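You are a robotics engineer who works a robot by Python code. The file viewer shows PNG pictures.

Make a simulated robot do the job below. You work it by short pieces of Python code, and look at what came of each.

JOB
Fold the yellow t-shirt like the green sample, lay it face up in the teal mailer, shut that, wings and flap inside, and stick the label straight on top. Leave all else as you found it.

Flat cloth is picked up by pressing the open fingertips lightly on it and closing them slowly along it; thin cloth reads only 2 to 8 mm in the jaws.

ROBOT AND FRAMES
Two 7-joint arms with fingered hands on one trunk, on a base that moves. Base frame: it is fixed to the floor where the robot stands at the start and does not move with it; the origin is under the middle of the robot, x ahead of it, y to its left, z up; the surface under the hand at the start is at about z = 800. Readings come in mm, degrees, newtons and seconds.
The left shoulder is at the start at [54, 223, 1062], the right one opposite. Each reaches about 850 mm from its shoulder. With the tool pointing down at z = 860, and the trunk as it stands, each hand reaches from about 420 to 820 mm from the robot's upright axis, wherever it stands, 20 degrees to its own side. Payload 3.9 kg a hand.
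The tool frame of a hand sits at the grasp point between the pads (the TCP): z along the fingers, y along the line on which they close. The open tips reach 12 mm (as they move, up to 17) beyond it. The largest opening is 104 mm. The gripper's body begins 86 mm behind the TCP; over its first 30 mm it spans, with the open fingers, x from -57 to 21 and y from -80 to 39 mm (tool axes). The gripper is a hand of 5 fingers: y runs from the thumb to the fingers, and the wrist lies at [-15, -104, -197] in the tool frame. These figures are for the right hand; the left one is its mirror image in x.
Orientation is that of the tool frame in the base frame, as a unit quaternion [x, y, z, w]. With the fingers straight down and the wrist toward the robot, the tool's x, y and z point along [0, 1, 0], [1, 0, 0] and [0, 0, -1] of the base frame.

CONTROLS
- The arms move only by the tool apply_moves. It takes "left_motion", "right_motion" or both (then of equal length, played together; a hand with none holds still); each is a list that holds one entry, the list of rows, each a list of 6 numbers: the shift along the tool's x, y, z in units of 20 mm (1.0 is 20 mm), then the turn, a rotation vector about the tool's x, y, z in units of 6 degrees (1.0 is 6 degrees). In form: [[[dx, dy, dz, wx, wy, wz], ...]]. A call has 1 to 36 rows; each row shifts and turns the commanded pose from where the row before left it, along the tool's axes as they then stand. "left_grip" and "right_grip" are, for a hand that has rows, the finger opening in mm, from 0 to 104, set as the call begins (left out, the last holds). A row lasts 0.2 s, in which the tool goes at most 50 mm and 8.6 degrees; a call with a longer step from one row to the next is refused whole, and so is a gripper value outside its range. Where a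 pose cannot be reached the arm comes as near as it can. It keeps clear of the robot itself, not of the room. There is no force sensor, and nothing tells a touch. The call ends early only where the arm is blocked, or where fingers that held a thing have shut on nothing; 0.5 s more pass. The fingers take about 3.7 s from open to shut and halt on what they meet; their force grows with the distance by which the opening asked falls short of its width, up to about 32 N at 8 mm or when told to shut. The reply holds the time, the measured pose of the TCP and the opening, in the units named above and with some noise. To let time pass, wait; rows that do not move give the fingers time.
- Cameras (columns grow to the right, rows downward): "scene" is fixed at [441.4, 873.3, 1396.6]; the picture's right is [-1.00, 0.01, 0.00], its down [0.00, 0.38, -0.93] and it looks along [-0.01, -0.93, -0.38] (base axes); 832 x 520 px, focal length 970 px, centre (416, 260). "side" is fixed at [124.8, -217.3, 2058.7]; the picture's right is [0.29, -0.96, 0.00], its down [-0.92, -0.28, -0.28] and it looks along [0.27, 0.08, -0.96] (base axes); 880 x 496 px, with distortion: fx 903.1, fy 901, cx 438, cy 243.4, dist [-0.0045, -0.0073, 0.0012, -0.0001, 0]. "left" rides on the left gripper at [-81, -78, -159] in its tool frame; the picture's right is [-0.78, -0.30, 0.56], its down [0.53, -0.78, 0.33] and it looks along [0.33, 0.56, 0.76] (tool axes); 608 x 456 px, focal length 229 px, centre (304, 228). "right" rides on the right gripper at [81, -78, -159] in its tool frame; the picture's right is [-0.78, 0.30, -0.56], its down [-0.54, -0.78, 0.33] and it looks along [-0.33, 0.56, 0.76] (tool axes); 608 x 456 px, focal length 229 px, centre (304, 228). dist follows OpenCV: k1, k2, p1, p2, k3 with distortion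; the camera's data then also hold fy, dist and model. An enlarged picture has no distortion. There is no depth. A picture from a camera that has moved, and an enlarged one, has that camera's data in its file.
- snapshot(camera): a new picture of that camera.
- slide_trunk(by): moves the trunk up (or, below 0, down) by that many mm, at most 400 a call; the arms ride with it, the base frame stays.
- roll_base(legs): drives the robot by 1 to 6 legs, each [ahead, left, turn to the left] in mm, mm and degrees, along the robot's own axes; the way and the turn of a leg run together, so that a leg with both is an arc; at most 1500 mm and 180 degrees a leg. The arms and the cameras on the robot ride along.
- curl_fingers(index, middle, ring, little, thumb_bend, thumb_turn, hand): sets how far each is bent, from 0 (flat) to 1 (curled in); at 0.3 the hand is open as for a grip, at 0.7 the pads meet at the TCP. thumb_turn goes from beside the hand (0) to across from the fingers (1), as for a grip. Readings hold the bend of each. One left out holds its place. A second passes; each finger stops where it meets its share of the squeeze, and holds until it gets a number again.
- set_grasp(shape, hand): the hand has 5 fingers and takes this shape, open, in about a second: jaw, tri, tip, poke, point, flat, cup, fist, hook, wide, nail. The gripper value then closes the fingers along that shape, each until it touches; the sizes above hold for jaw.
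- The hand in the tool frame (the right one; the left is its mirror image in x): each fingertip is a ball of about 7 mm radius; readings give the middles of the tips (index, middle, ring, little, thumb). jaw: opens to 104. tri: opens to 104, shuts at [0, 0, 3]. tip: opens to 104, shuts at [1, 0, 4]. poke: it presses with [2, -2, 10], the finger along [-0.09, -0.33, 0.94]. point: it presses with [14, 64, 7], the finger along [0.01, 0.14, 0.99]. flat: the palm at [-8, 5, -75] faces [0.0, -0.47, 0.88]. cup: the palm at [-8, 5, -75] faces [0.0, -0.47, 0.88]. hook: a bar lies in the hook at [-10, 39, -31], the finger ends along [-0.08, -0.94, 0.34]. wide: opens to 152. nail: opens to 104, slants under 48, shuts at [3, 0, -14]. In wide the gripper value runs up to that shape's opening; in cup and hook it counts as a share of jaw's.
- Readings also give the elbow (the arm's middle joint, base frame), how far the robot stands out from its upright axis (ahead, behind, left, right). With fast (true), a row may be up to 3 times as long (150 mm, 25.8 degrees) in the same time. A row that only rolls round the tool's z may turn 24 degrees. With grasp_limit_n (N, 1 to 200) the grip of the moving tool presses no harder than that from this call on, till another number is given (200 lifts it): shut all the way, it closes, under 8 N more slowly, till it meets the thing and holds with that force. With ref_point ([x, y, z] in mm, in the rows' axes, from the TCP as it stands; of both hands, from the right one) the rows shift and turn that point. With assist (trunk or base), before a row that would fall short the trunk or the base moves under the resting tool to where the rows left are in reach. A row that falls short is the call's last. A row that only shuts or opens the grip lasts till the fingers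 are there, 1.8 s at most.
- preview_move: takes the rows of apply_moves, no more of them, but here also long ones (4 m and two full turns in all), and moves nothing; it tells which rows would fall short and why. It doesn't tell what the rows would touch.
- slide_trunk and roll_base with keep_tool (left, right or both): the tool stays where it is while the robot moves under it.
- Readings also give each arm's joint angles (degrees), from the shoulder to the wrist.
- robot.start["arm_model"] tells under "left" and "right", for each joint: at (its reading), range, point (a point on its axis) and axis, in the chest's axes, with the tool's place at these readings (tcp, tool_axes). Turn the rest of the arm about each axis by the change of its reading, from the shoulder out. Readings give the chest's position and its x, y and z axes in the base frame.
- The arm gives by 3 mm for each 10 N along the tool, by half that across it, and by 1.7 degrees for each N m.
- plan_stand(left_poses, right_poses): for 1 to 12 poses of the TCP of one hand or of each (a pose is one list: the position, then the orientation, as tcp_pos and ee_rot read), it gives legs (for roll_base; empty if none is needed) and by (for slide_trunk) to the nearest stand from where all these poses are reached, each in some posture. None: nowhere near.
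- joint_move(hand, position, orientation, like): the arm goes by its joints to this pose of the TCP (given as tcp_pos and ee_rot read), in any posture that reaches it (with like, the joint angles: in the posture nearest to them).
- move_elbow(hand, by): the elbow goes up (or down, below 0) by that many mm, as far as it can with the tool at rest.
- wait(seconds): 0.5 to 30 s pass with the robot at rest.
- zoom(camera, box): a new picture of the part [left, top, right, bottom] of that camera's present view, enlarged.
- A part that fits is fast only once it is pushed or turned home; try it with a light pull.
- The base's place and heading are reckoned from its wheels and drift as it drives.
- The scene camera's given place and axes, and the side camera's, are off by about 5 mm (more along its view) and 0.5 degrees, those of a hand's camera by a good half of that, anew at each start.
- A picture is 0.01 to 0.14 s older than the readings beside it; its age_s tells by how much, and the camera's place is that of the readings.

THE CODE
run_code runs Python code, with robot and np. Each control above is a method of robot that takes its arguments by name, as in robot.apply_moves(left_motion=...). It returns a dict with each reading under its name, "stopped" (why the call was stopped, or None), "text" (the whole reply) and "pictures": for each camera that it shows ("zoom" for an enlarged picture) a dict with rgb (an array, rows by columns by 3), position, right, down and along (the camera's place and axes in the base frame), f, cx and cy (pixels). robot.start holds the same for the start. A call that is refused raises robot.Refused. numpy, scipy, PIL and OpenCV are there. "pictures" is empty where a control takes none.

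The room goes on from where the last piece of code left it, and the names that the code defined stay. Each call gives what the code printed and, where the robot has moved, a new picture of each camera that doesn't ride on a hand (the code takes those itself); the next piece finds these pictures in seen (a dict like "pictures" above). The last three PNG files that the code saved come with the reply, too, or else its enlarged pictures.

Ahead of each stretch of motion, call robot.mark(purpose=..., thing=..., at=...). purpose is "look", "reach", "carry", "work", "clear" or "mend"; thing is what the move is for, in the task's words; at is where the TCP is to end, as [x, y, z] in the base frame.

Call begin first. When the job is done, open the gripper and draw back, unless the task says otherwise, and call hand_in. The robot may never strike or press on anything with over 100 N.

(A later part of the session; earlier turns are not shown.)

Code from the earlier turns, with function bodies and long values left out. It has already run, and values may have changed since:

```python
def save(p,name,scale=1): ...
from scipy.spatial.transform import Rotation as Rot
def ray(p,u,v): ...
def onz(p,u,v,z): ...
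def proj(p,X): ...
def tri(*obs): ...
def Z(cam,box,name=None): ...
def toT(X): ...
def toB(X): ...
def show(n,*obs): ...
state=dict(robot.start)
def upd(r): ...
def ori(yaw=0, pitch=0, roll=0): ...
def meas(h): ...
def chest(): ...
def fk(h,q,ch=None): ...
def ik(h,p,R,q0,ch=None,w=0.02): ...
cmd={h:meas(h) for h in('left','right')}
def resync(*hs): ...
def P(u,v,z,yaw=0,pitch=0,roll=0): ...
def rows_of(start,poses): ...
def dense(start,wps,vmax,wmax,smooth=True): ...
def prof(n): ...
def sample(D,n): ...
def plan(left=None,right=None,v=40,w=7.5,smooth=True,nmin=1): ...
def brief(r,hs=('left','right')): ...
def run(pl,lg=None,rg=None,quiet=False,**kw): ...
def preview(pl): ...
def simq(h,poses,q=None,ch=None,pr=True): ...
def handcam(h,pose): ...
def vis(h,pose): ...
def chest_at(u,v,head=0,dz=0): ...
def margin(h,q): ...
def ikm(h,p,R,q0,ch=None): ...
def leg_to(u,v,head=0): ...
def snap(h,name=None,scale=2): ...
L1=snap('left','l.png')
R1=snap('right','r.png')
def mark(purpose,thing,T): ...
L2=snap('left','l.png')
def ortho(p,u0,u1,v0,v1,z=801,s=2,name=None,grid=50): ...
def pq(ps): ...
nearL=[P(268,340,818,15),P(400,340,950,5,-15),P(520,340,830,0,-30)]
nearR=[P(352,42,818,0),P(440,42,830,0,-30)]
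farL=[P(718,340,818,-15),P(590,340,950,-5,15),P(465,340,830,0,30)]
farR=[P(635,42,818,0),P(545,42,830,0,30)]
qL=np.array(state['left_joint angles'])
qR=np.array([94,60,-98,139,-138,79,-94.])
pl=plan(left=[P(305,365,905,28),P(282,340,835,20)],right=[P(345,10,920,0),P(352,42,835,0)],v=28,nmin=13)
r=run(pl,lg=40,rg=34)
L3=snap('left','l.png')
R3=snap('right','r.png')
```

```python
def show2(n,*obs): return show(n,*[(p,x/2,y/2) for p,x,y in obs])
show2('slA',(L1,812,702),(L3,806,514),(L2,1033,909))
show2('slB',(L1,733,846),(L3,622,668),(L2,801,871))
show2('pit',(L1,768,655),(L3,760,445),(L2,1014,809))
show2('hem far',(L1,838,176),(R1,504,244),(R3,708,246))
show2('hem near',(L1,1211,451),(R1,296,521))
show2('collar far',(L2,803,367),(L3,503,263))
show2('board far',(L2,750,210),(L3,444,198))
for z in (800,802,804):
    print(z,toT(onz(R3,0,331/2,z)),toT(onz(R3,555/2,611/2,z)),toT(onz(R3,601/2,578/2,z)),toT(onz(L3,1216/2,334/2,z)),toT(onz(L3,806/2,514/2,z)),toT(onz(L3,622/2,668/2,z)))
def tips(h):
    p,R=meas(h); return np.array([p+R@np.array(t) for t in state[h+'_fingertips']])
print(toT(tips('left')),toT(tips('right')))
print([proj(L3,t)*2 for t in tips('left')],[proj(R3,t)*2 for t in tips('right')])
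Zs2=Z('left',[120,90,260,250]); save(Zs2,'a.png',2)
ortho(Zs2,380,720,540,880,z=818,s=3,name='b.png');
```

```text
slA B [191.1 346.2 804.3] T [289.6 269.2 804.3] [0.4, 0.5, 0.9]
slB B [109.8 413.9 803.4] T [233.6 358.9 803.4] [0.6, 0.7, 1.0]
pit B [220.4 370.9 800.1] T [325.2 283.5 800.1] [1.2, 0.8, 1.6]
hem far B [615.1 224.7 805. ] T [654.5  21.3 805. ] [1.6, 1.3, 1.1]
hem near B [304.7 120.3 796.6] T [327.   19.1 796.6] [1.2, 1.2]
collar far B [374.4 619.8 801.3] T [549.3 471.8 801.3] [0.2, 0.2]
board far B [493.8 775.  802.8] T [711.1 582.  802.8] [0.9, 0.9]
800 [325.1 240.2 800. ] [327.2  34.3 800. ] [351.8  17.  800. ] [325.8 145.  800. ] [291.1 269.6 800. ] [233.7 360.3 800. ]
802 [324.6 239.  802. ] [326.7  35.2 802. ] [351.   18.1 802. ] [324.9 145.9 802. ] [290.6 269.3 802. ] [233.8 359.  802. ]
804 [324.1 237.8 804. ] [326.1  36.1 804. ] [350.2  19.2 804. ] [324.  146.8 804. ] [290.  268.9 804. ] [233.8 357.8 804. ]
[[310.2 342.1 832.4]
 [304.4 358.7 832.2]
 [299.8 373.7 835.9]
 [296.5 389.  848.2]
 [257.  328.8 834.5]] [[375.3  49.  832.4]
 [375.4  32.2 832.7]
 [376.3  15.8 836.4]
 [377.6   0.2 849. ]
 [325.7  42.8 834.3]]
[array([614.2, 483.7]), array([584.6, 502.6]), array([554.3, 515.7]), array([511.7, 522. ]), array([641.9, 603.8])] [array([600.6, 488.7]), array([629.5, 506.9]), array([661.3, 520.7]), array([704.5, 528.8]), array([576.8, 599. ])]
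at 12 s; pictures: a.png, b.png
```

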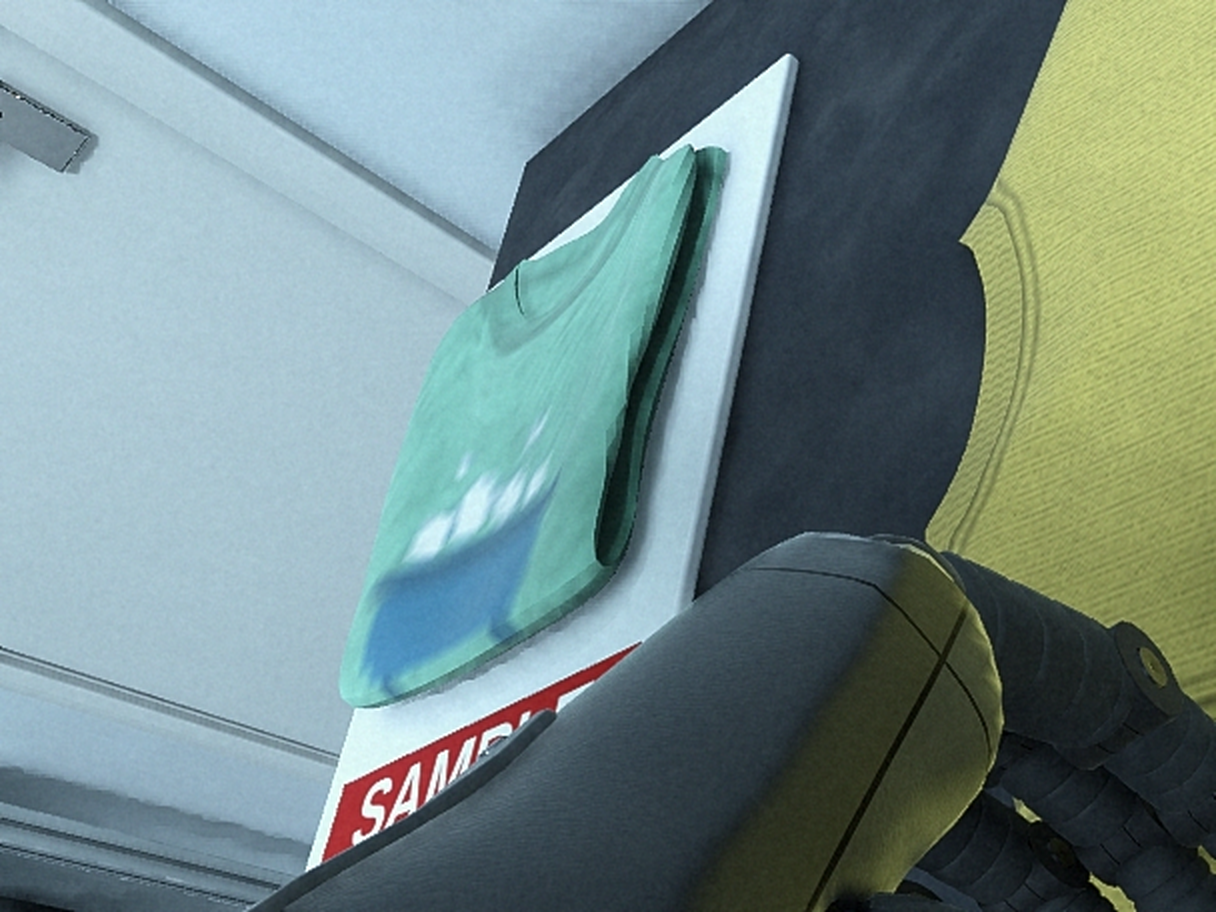

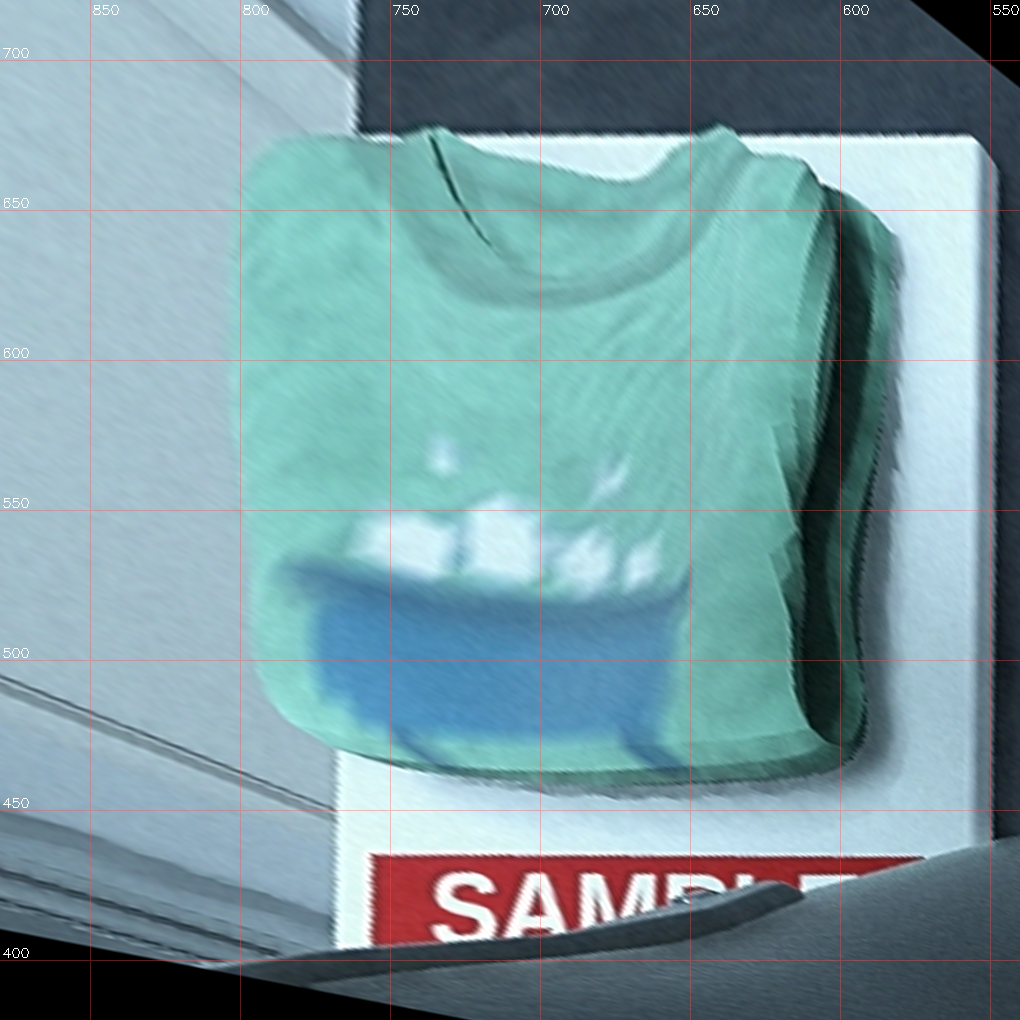

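```python
mark('reach','yellow t-shirt',[283,340,811])
r=run(plan(left=[P(283,341,811,20,2)],right=[P(351,43,811,0,2)],v=6,nmin=5),rg=29)
print(toT(tips('left')),toT(tips('right')))
print(state['left_fingertips'],state['right_fingertips'])
def handzoom(h,name,scale=1.5):
    box=[230,180,410,350] if h=='left' else [198,180,378,350]
    p=Z(h,box); save(p,name,scale); return p
handzoom('left','l.png'); handzoom('right','r.png');
```

```text
t 13.2 stopped: None
  left T [283.3 339.7 814.1] err [ 0.3 -1.3  3.1] 0.5deg open 39.4 q [  86.   23. -125.  126.   34.  -92.  139.] elbow [ 259.  572. 1149.]
  right T [350.1  43.5 813.1] err [-0.9  0.5  2.1] 0.1deg open 27.7 q [  29.   47.  -52.  121. -163.   75. -121.] elbow [  60. -214.  986.]
[[310.6 342.8 811. ]
 [304.9 359.4 810.8]
 [300.1 374.5 814.4]
 [296.4 389.7 826.7]
 [257.8 330.2 809.7]] [[372.3  48.7 809.9]
 [371.3  32.6 810. ]
 [372.3  17.2 814.3]
 [373.8   0.6 826.6]
 [327.5  43.9 809.5]]
[[-6.6, 26.6, 4.0], [11.0, 27.0, 4.1], [26.7, 27.9, 0.4], [42.2, 30.1, -11.9], [0.0, -27.3, 3.5]] [[5.2, 22.1, 4.0], [-10.9, 21.1, 3.9], [-26.3, 22.2, -0.4], [-43.0, 24.1, -12.6], [0.4, -22.7, 2.8]]
at 13 s; pictures: scene, side, l.png, r.png
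```

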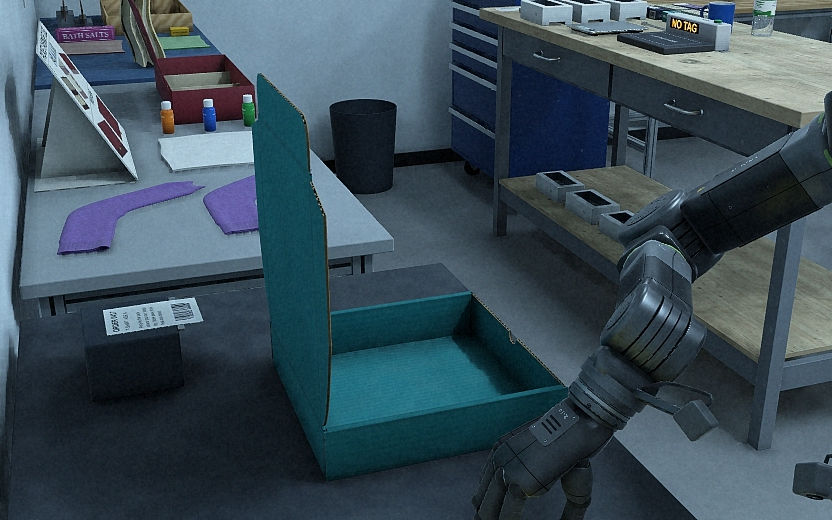

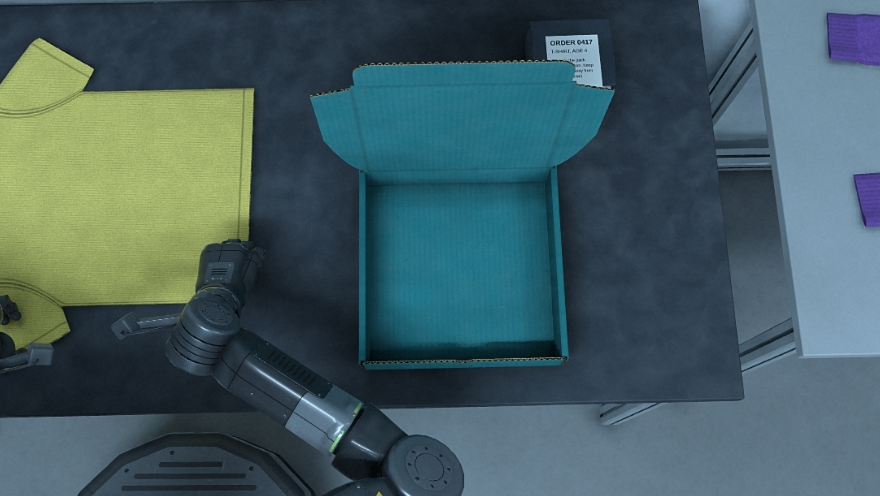

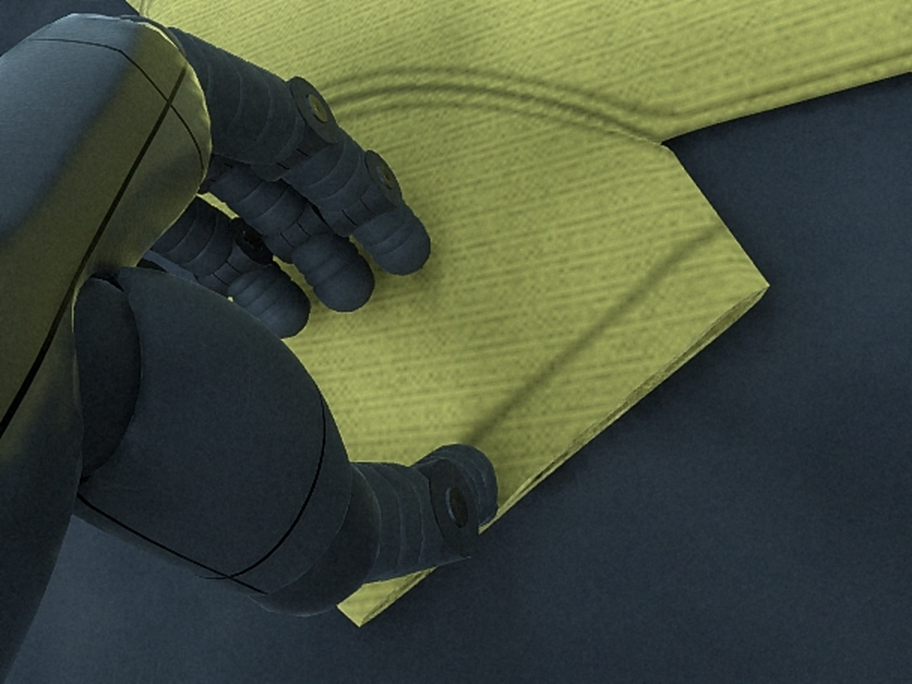

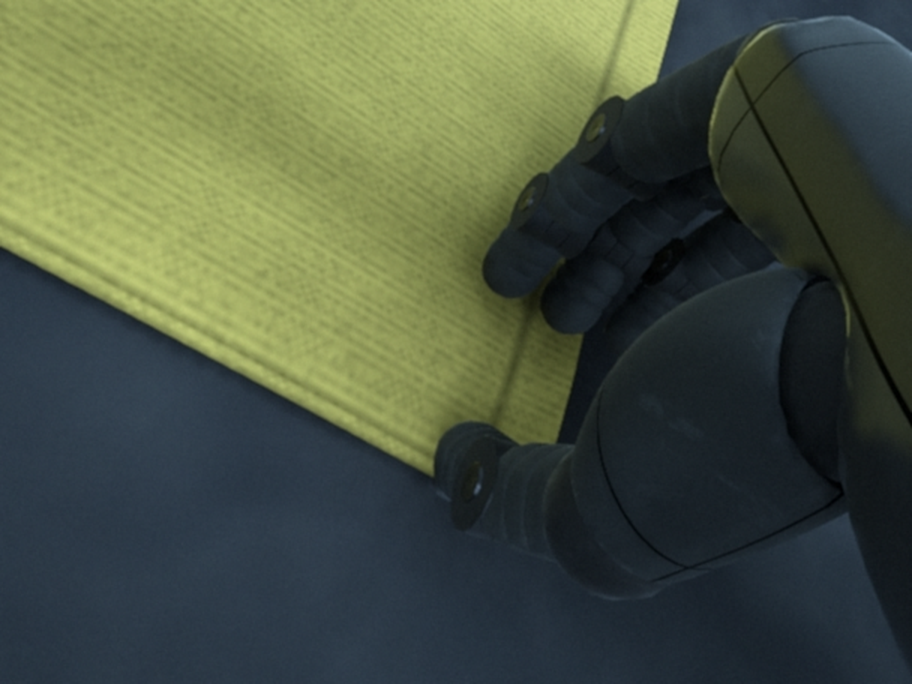

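```python
def shift(ps,d=(0,0,0),tool=(0,0,0)): return ps[0]+toB(d)+ps[1]@np.array(tool,float),ps[1]
mark('work','yellow t-shirt',[300,347,810])
r=run({'left':[shift(cmd['left'],(0,0,-1))],'right':[shift(cmd['right'],(0,0,-2))]})
n=10
pl={'left':[shift(cmd['left'],tool=(0,17*min(1,(i+1)/7),0)) for i in range(n)],'right':[shift(cmd['right'],tool=(0,11*min(1,(i+1)/5),0)) for i in range(n)]}
r=run(pl,lg=0,rg=0)
print(state['left_fingertips'],state['right_fingertips'])
handzoom('left','l.png'); handzoom('right','r.png');
```

```text
t 14.0 stopped: None
  left T [283.5 339.8 813.8] err [ 0.5 -1.2  3.8] 0.6deg open 40.1 q [  86.   24. -125.  126.   34.  -92.  138.] elbow [ 259.  572. 1149.]
  right T [350.   43.6 812.8] err [-1.   0.6  3.8] 0.1deg open 28.3 q [  29.   47.  -52.  121. -163.   75. -121.] elbow [  60. -214.  986.]
t 16.5 stopped: None
  left T [299.4 345.8 813.9] err [ 0.4 -1.   3.3] 0.5deg open 0.0 q [  87.   25. -125.  124.   34.  -90.  136.] elbow [ 256.  580. 1154.]
  right T [360.5  44.1 812.8] err [-1.5  1.1  3.4] 0.1deg open 0.0 q [  30.   46.  -52.  119. -162.   75. -122.] elbow [  66. -211.  986.]
[[-6.5, 2.4, 4.7], [10.8, 1.6, 3.8], [26.6, -1.0, 1.0], [42.3, 1.1, -12.0], [0.9, -9.4, 2.8]] [[6.1, 1.8, 3.9], [-10.7, 4.3, 3.7], [-27.2, 0.3, 0.5], [-42.8, 1.7, -12.3], [-0.6, -10.4, 3.1]]
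at 17 s; pictures: scene, side, l.png, r.png
```

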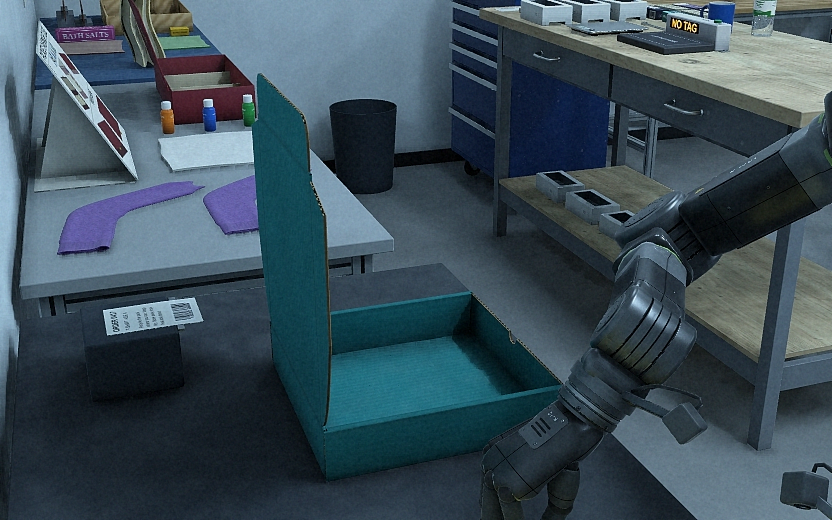

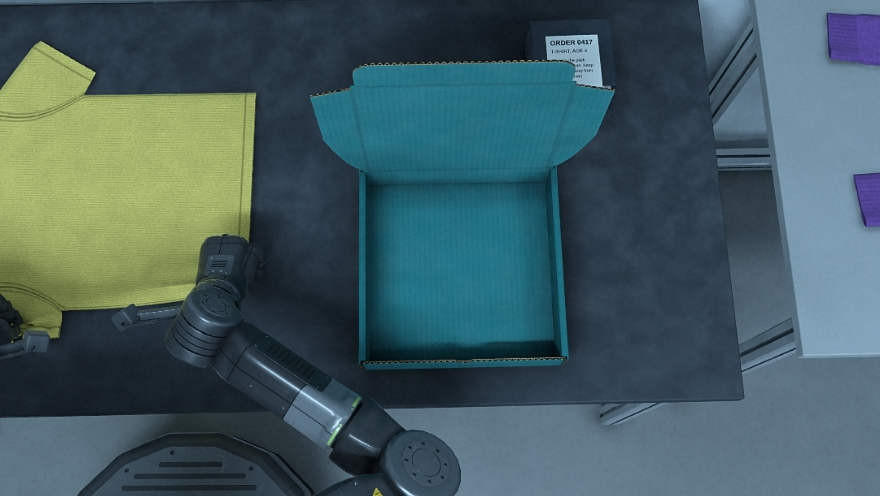

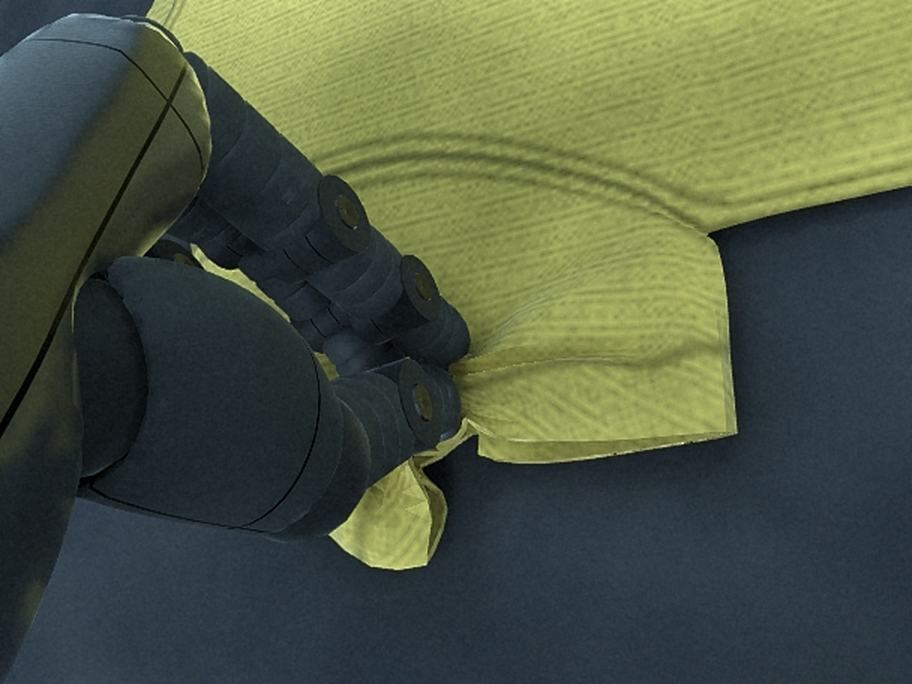

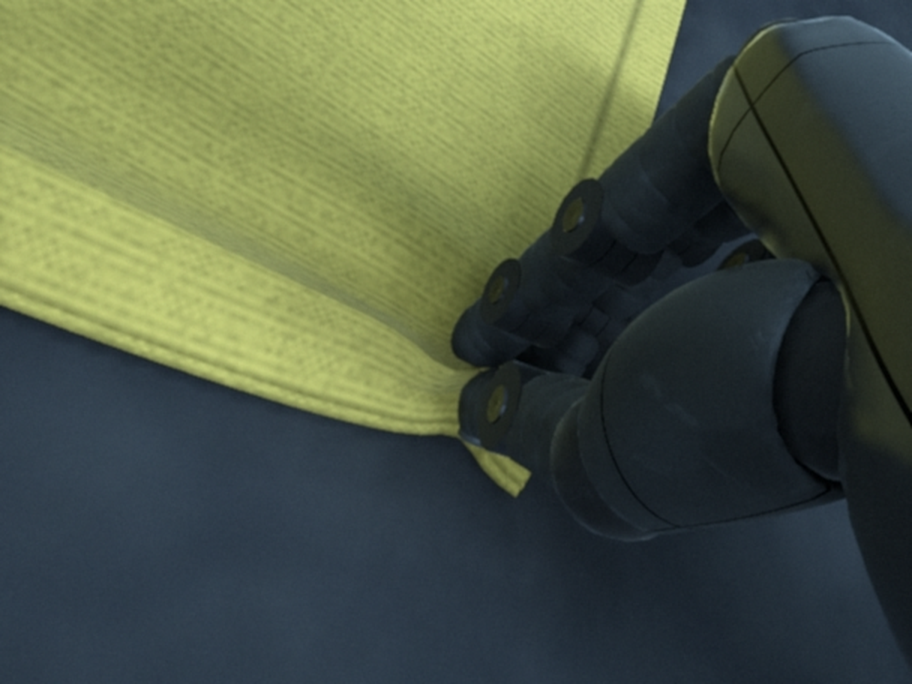

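```python
def arc(u0,u1,v0,v1,z0,z1,H,y0,y1,p0,p1,n,r0=0,r1=0):
    w=prof(n); s=np.cumsum(w)/w.sum(); out=[]
    for t in s:
        th=np.pi*t; k=(1-np.cos(th))/2
        out.append(P(u0+(u1-u0)*k,v0+(v1-v0)*k,z0+(z1-z0)*t+H*np.sin(th),y0+(y1-y0)*t,p0+(p1-p0)*t,r0+(r1-r0)*t))
    return out
aL=arc(299,492,346,346,813,822,100,20,-12,2,-28,20); aR=arc(361,430,44,44,812,820,40,0,0,2,-30,20)
preview({'left':aL,'right':aR})
mark('work','yellow t-shirt',[492,346,822])
r=run({'left':aL[:10],'right':aR[:10]})
L4=snap('left','l.png',1.5); R4=snap('right','r.png',1.5)
```

```text
every row is in reach
left fingertips at the last pose, as now bent (base frame): [[361.0, 476.0, 819.0], [359.0, 493.0, 818.0], [356.0, 509.0, 822.0], [362.0, 525.0, 833.0], [351.0, 483.0, 825.0]]
right fingertips at the last pose, as now bent (base frame): [[391.0, 183.0, 817.0], [397.0, 167.0, 816.0], [402.0, 151.0, 820.0], [414.0, 138.0, 831.0], [384.0, 173.0, 824.0]]
t 19.7 stopped: None
  left T [397.  346.4 918.6] err [1.5 0.4 1.1] 0.5deg open 0.0 q [ 104.   34. -115.  109.   68.  -66.   87.] elbow [ 234.  624. 1240.]
  right T [395.1  44.4 856.5] err [-0.4  0.4  0.5] 0.2deg open 0.0 q [  45.   39.  -49.  106. -139.   90. -134.] elbow [ 133. -181. 1006.]
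at 20 s; pictures: scene, side, l.png, r.png
```

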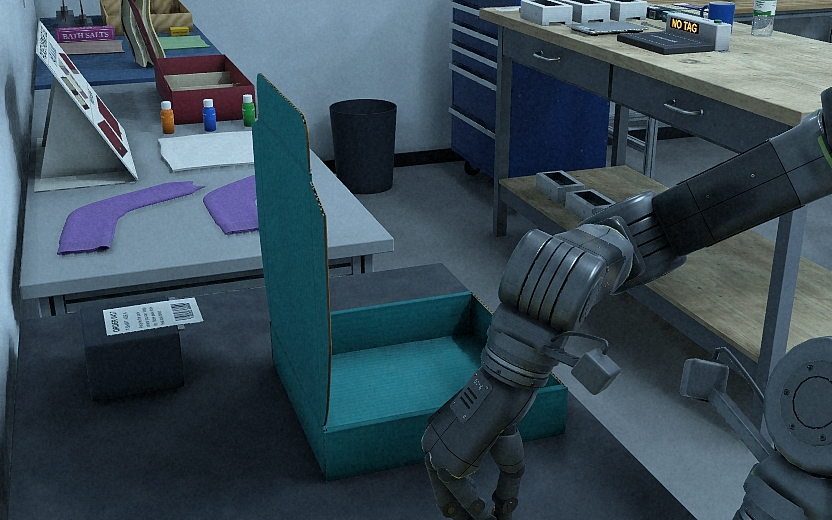

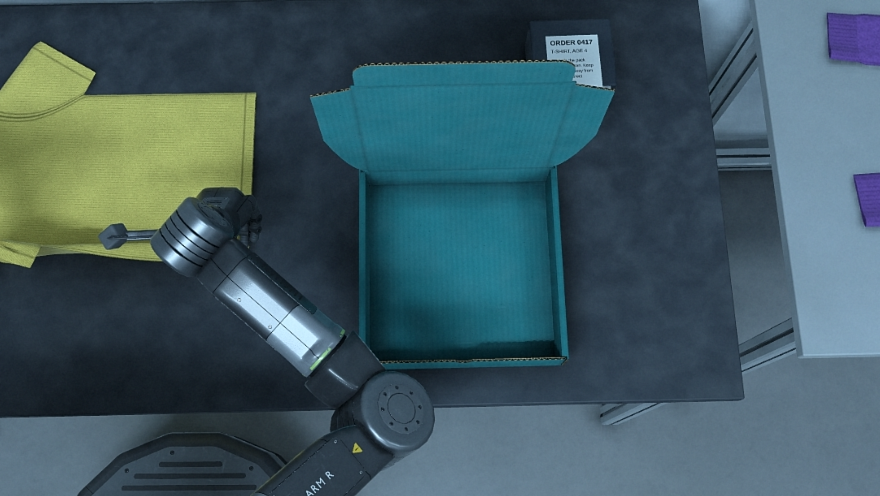

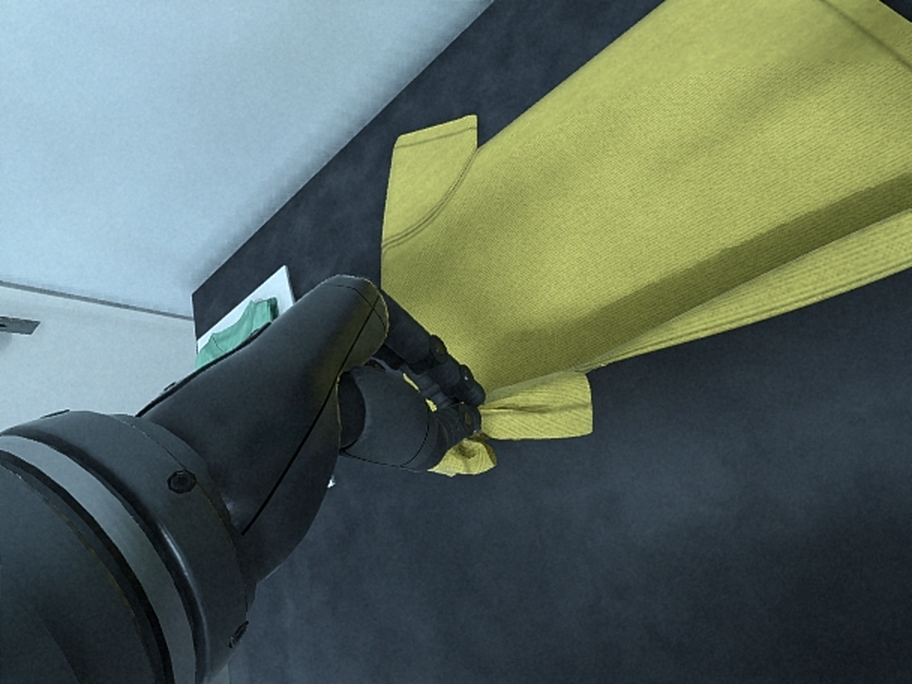

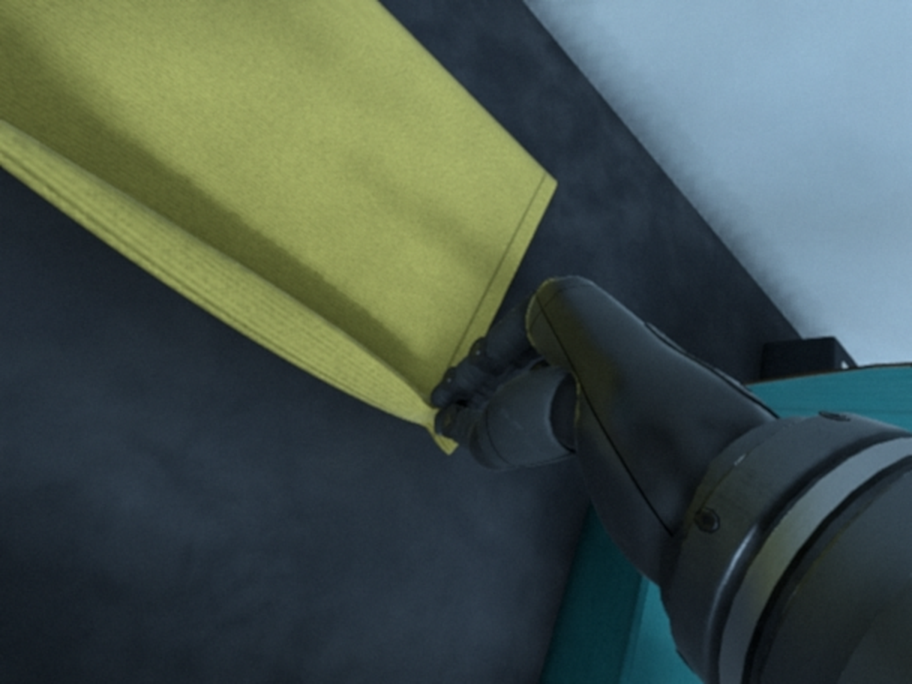

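```python
r=run({'left':aL[10:],'right':aR[10:]})
L5=snap('left','l.png',1.5); R5=snap('right','r.png',1.5)
S5=Z('side',[0,20,440,380]); ortho(S5,220,780,-20,400,z=803,s=1.6,name='a.png');
```

```text
t 23.0 stopped: None
  left T [493.3 346.1 823.1] err [1.3 0.1 1.1] 0.4deg open 0.0 q [  87.   17. -111.   59.   93.  -60.   32.] elbow [ 271.  536. 1157.]
  right T [429.4  44.4 821. ] err [-0.6  0.4  1. ] 0.1deg open 0.0 q [  53.   29.  -52.   79. -130.   92. -145.] elbow [ 181. -131. 1015.]
at 23 s; pictures: scene, side, l.png, r.png, a.png
```

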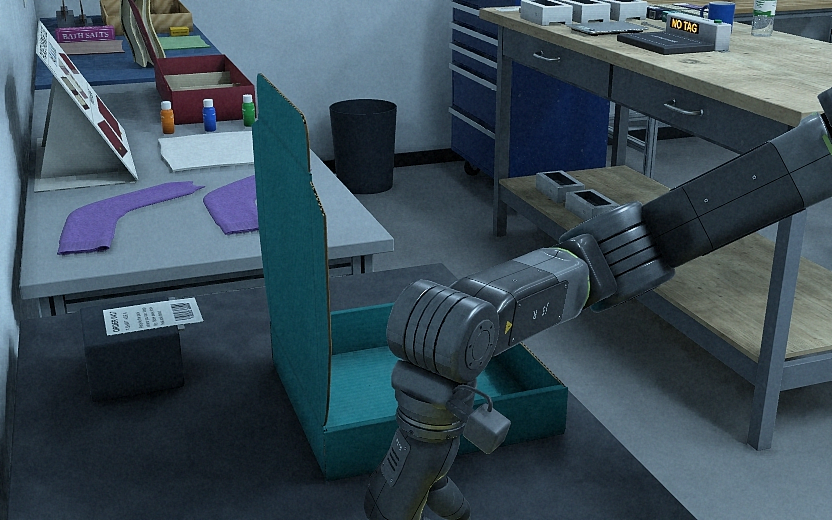

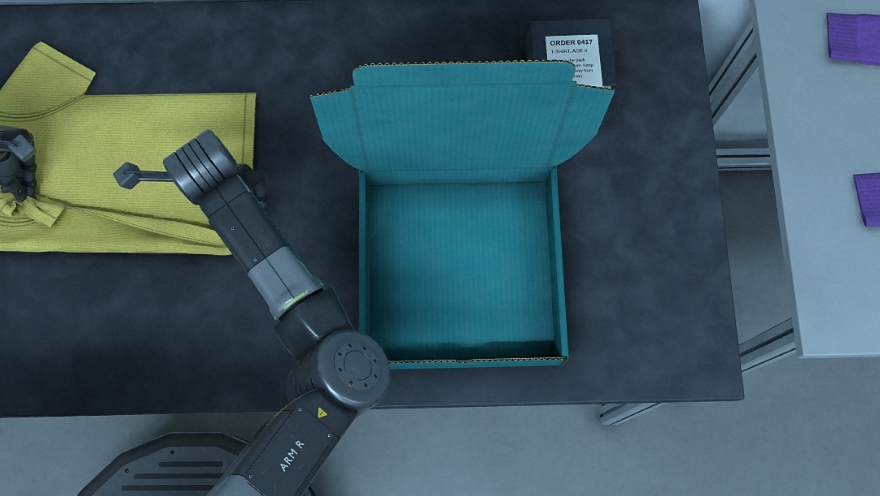

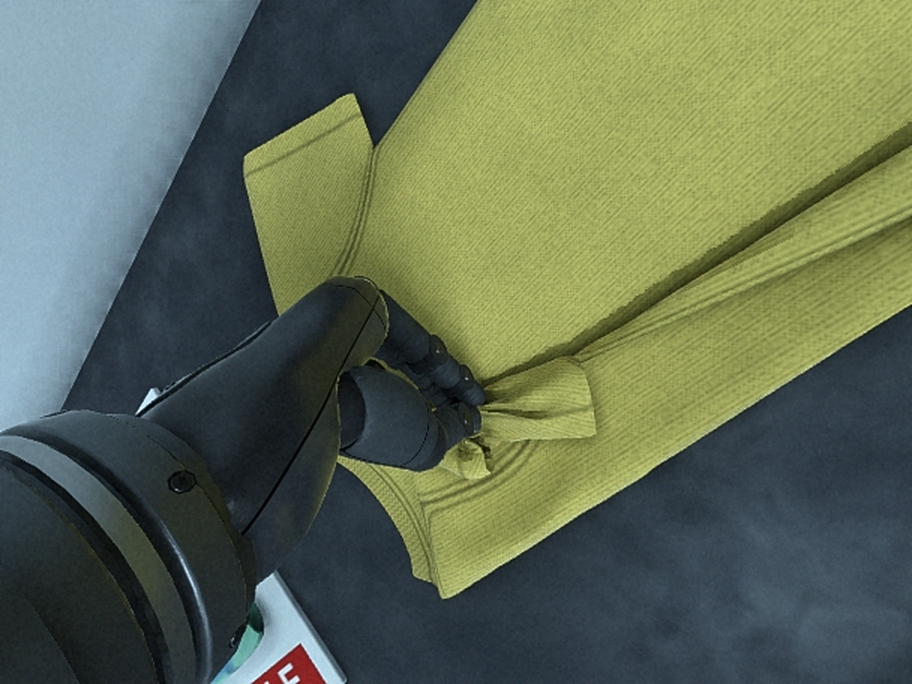

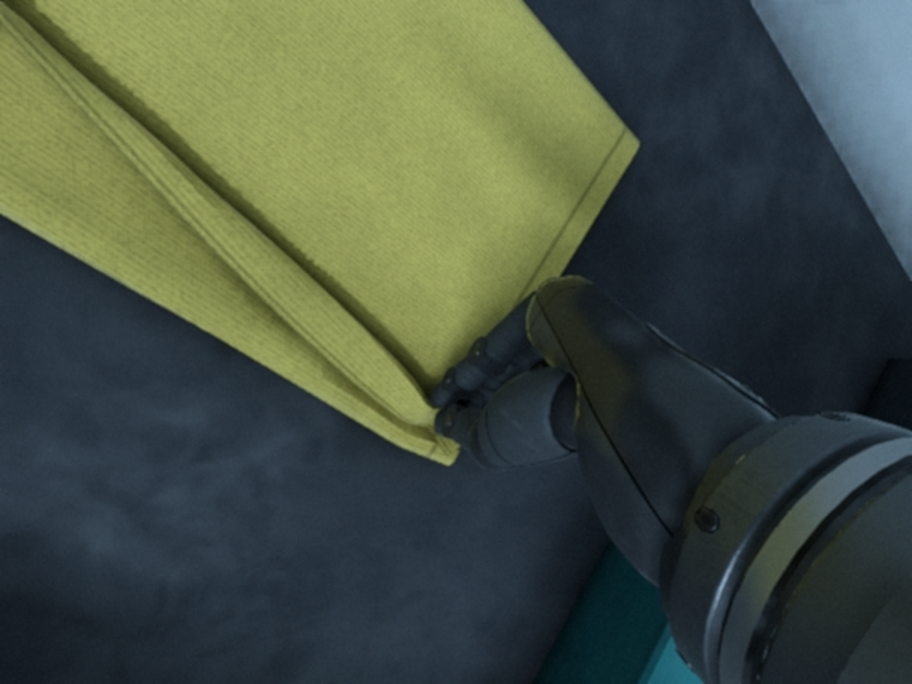

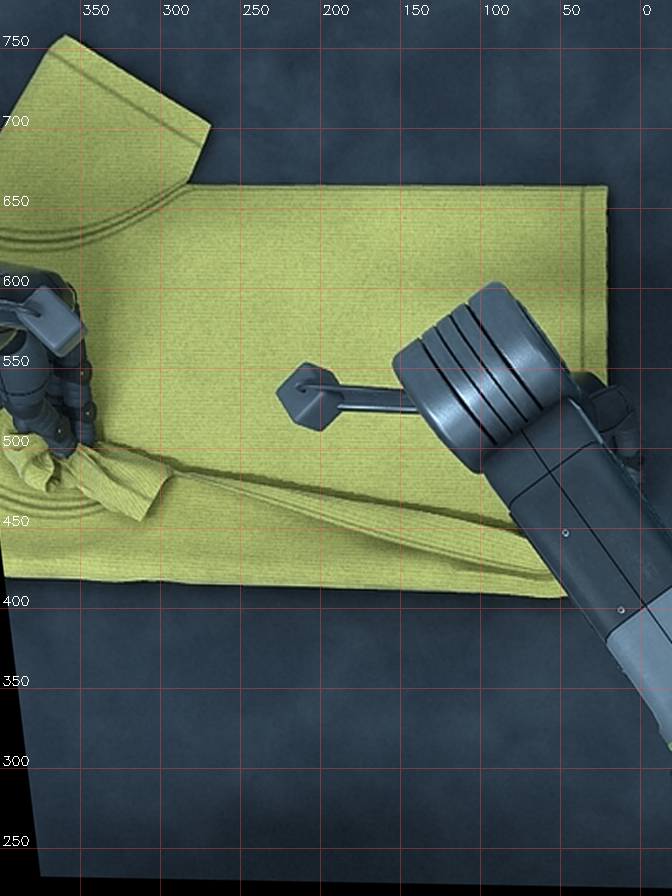

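```python
ortho(L5,330,780,100,520,z=804,s=2,name='a.png'); ortho(R5,330,700,-20,350,z=804,s=2,name='b.png');
```

```text
at 23 s; pictures: a.png, b.png
```

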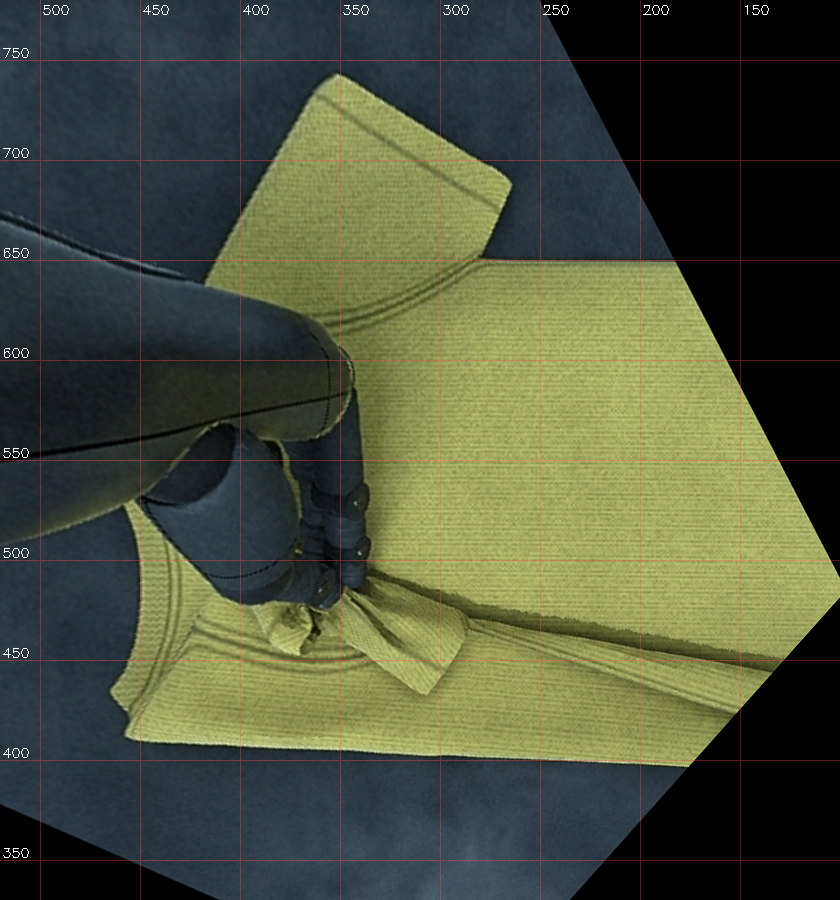

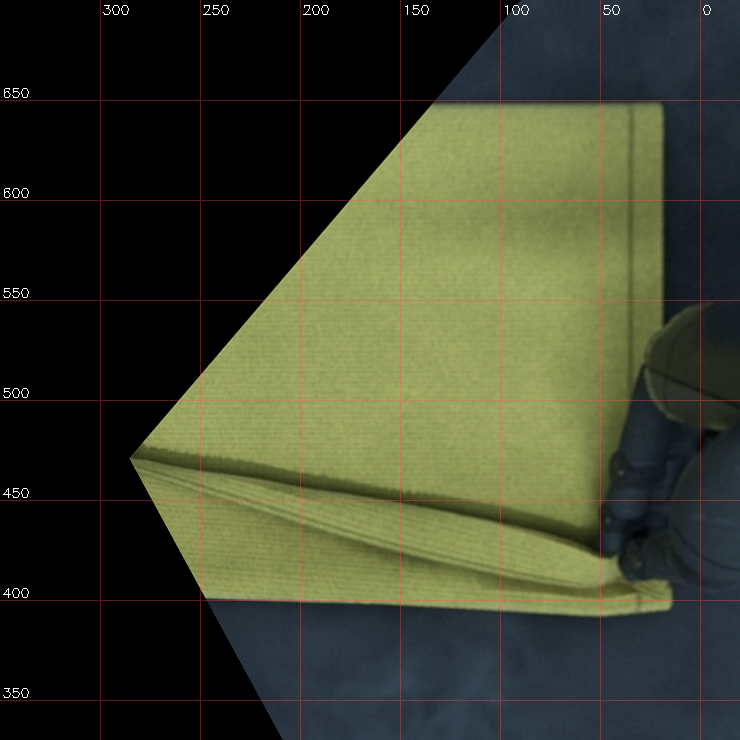

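```python
mark('work','yellow t-shirt',[471,346,822])
r=run(plan(left=[P(462,346,862,-6,-22),P(425,346,868,-3,-20),P(448,346,845,-6,-24),P(470,346,822,-10,-28)],v=18))
L6=snap('left','l.png',1.5); R6=snap('right')
ortho(L6,330,780,100,520,z=804,s=2,name='a.png'); ortho(R6,330,700,-20,350,z=804,s=2,name='b.png');
```

```text
t 25.7 stopped: None
  left T [470.5 346.  823.1] err [ 0.5 -0.   1.1] 0.4deg open 0.0 q [  88.   20. -112.   67.   90.  -60.   40.] elbow [ 267.  553. 1164.]
at 26 s; pictures: scene, side, l.png, a.png, b.png
```

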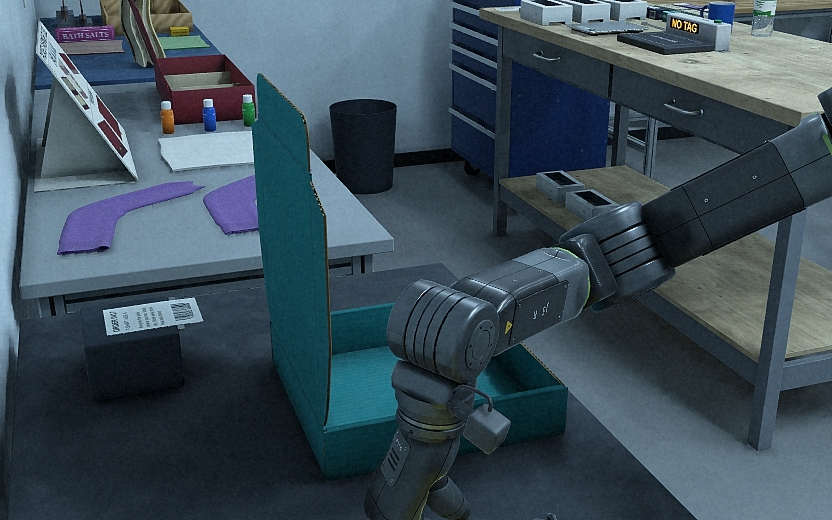

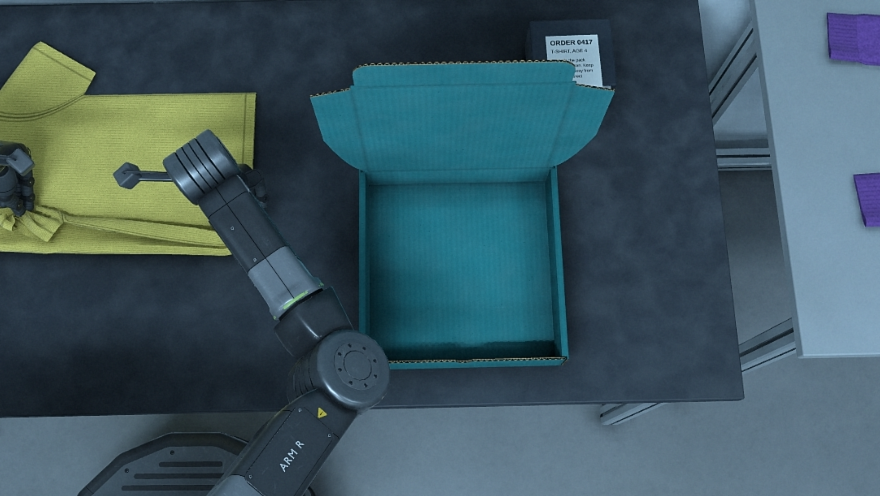

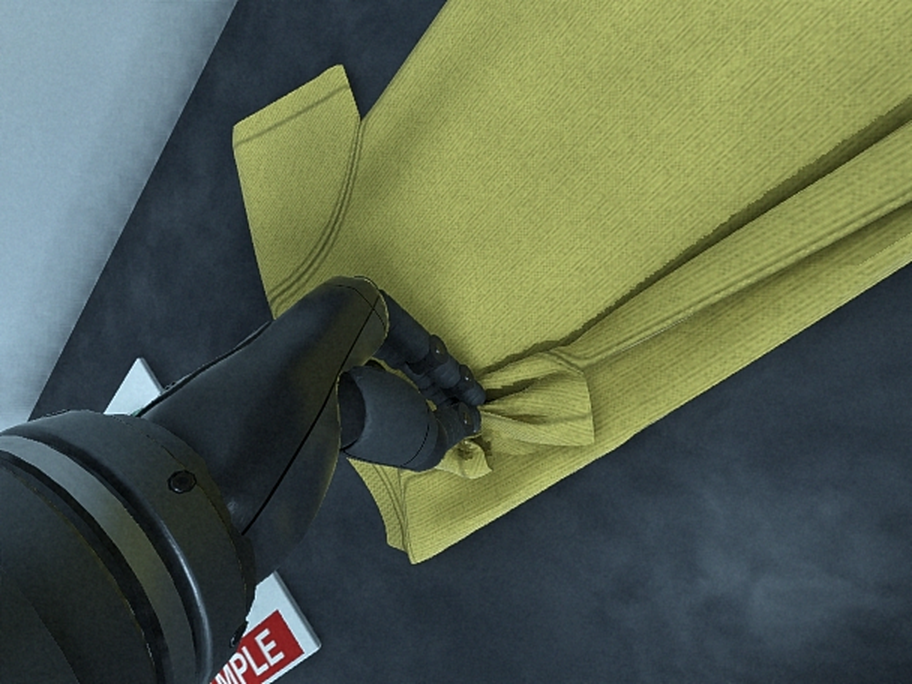

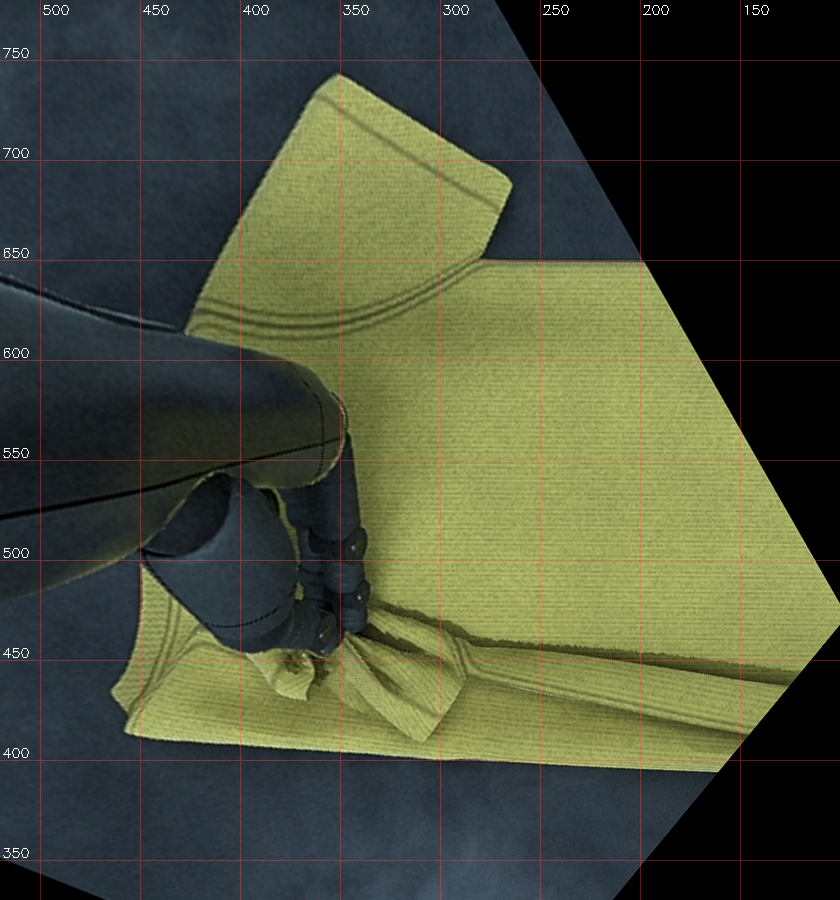

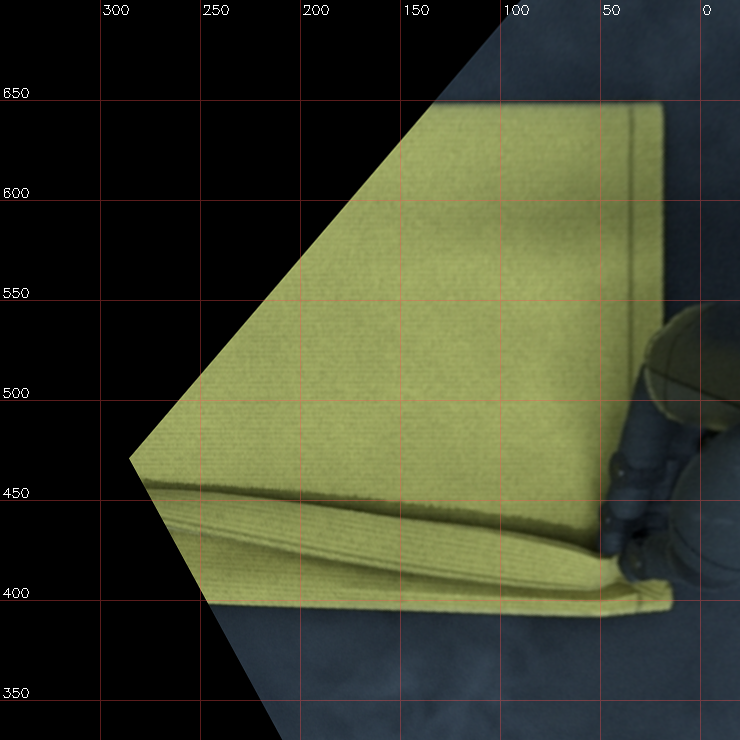

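```python
mark('mend','yellow t-shirt',[474,346,822])
r=run(plan(left=[P(455,346,885,-6,-22),P(405,346,913,0,-14),P(358,346,888,4,-10)],v=22),quiet=True)
wps=[P(393-89*np.cos(np.radians(a)),346,812+89*np.sin(np.radians(a)),y,p) for a,y,p in[(90,0,-14),(120,-4,-20),(148,-8,-25)]]+[P(474,346,822,-10,-28)]
r=run(plan(left=wps,v=18))
L6=snap('left','l.png',1.5); R6=snap('right')
ortho(L6,330,780,100,520,z=804,s=2,name='a.png'); ortho(R6,330,700,-20,350,z=804,s=2,name='b.png');
```

```text
t 31.6 stopped: None
  left T [475.6 345.9 823.6] err [ 1.6 -0.1  1.6] 0.3deg open 0.0 q [  89.   19. -114.   66.   92.  -59.   39.] elbow [ 268.  548. 1168.]
at 32 s; pictures: scene, side, l.png, a.png, b.png
```

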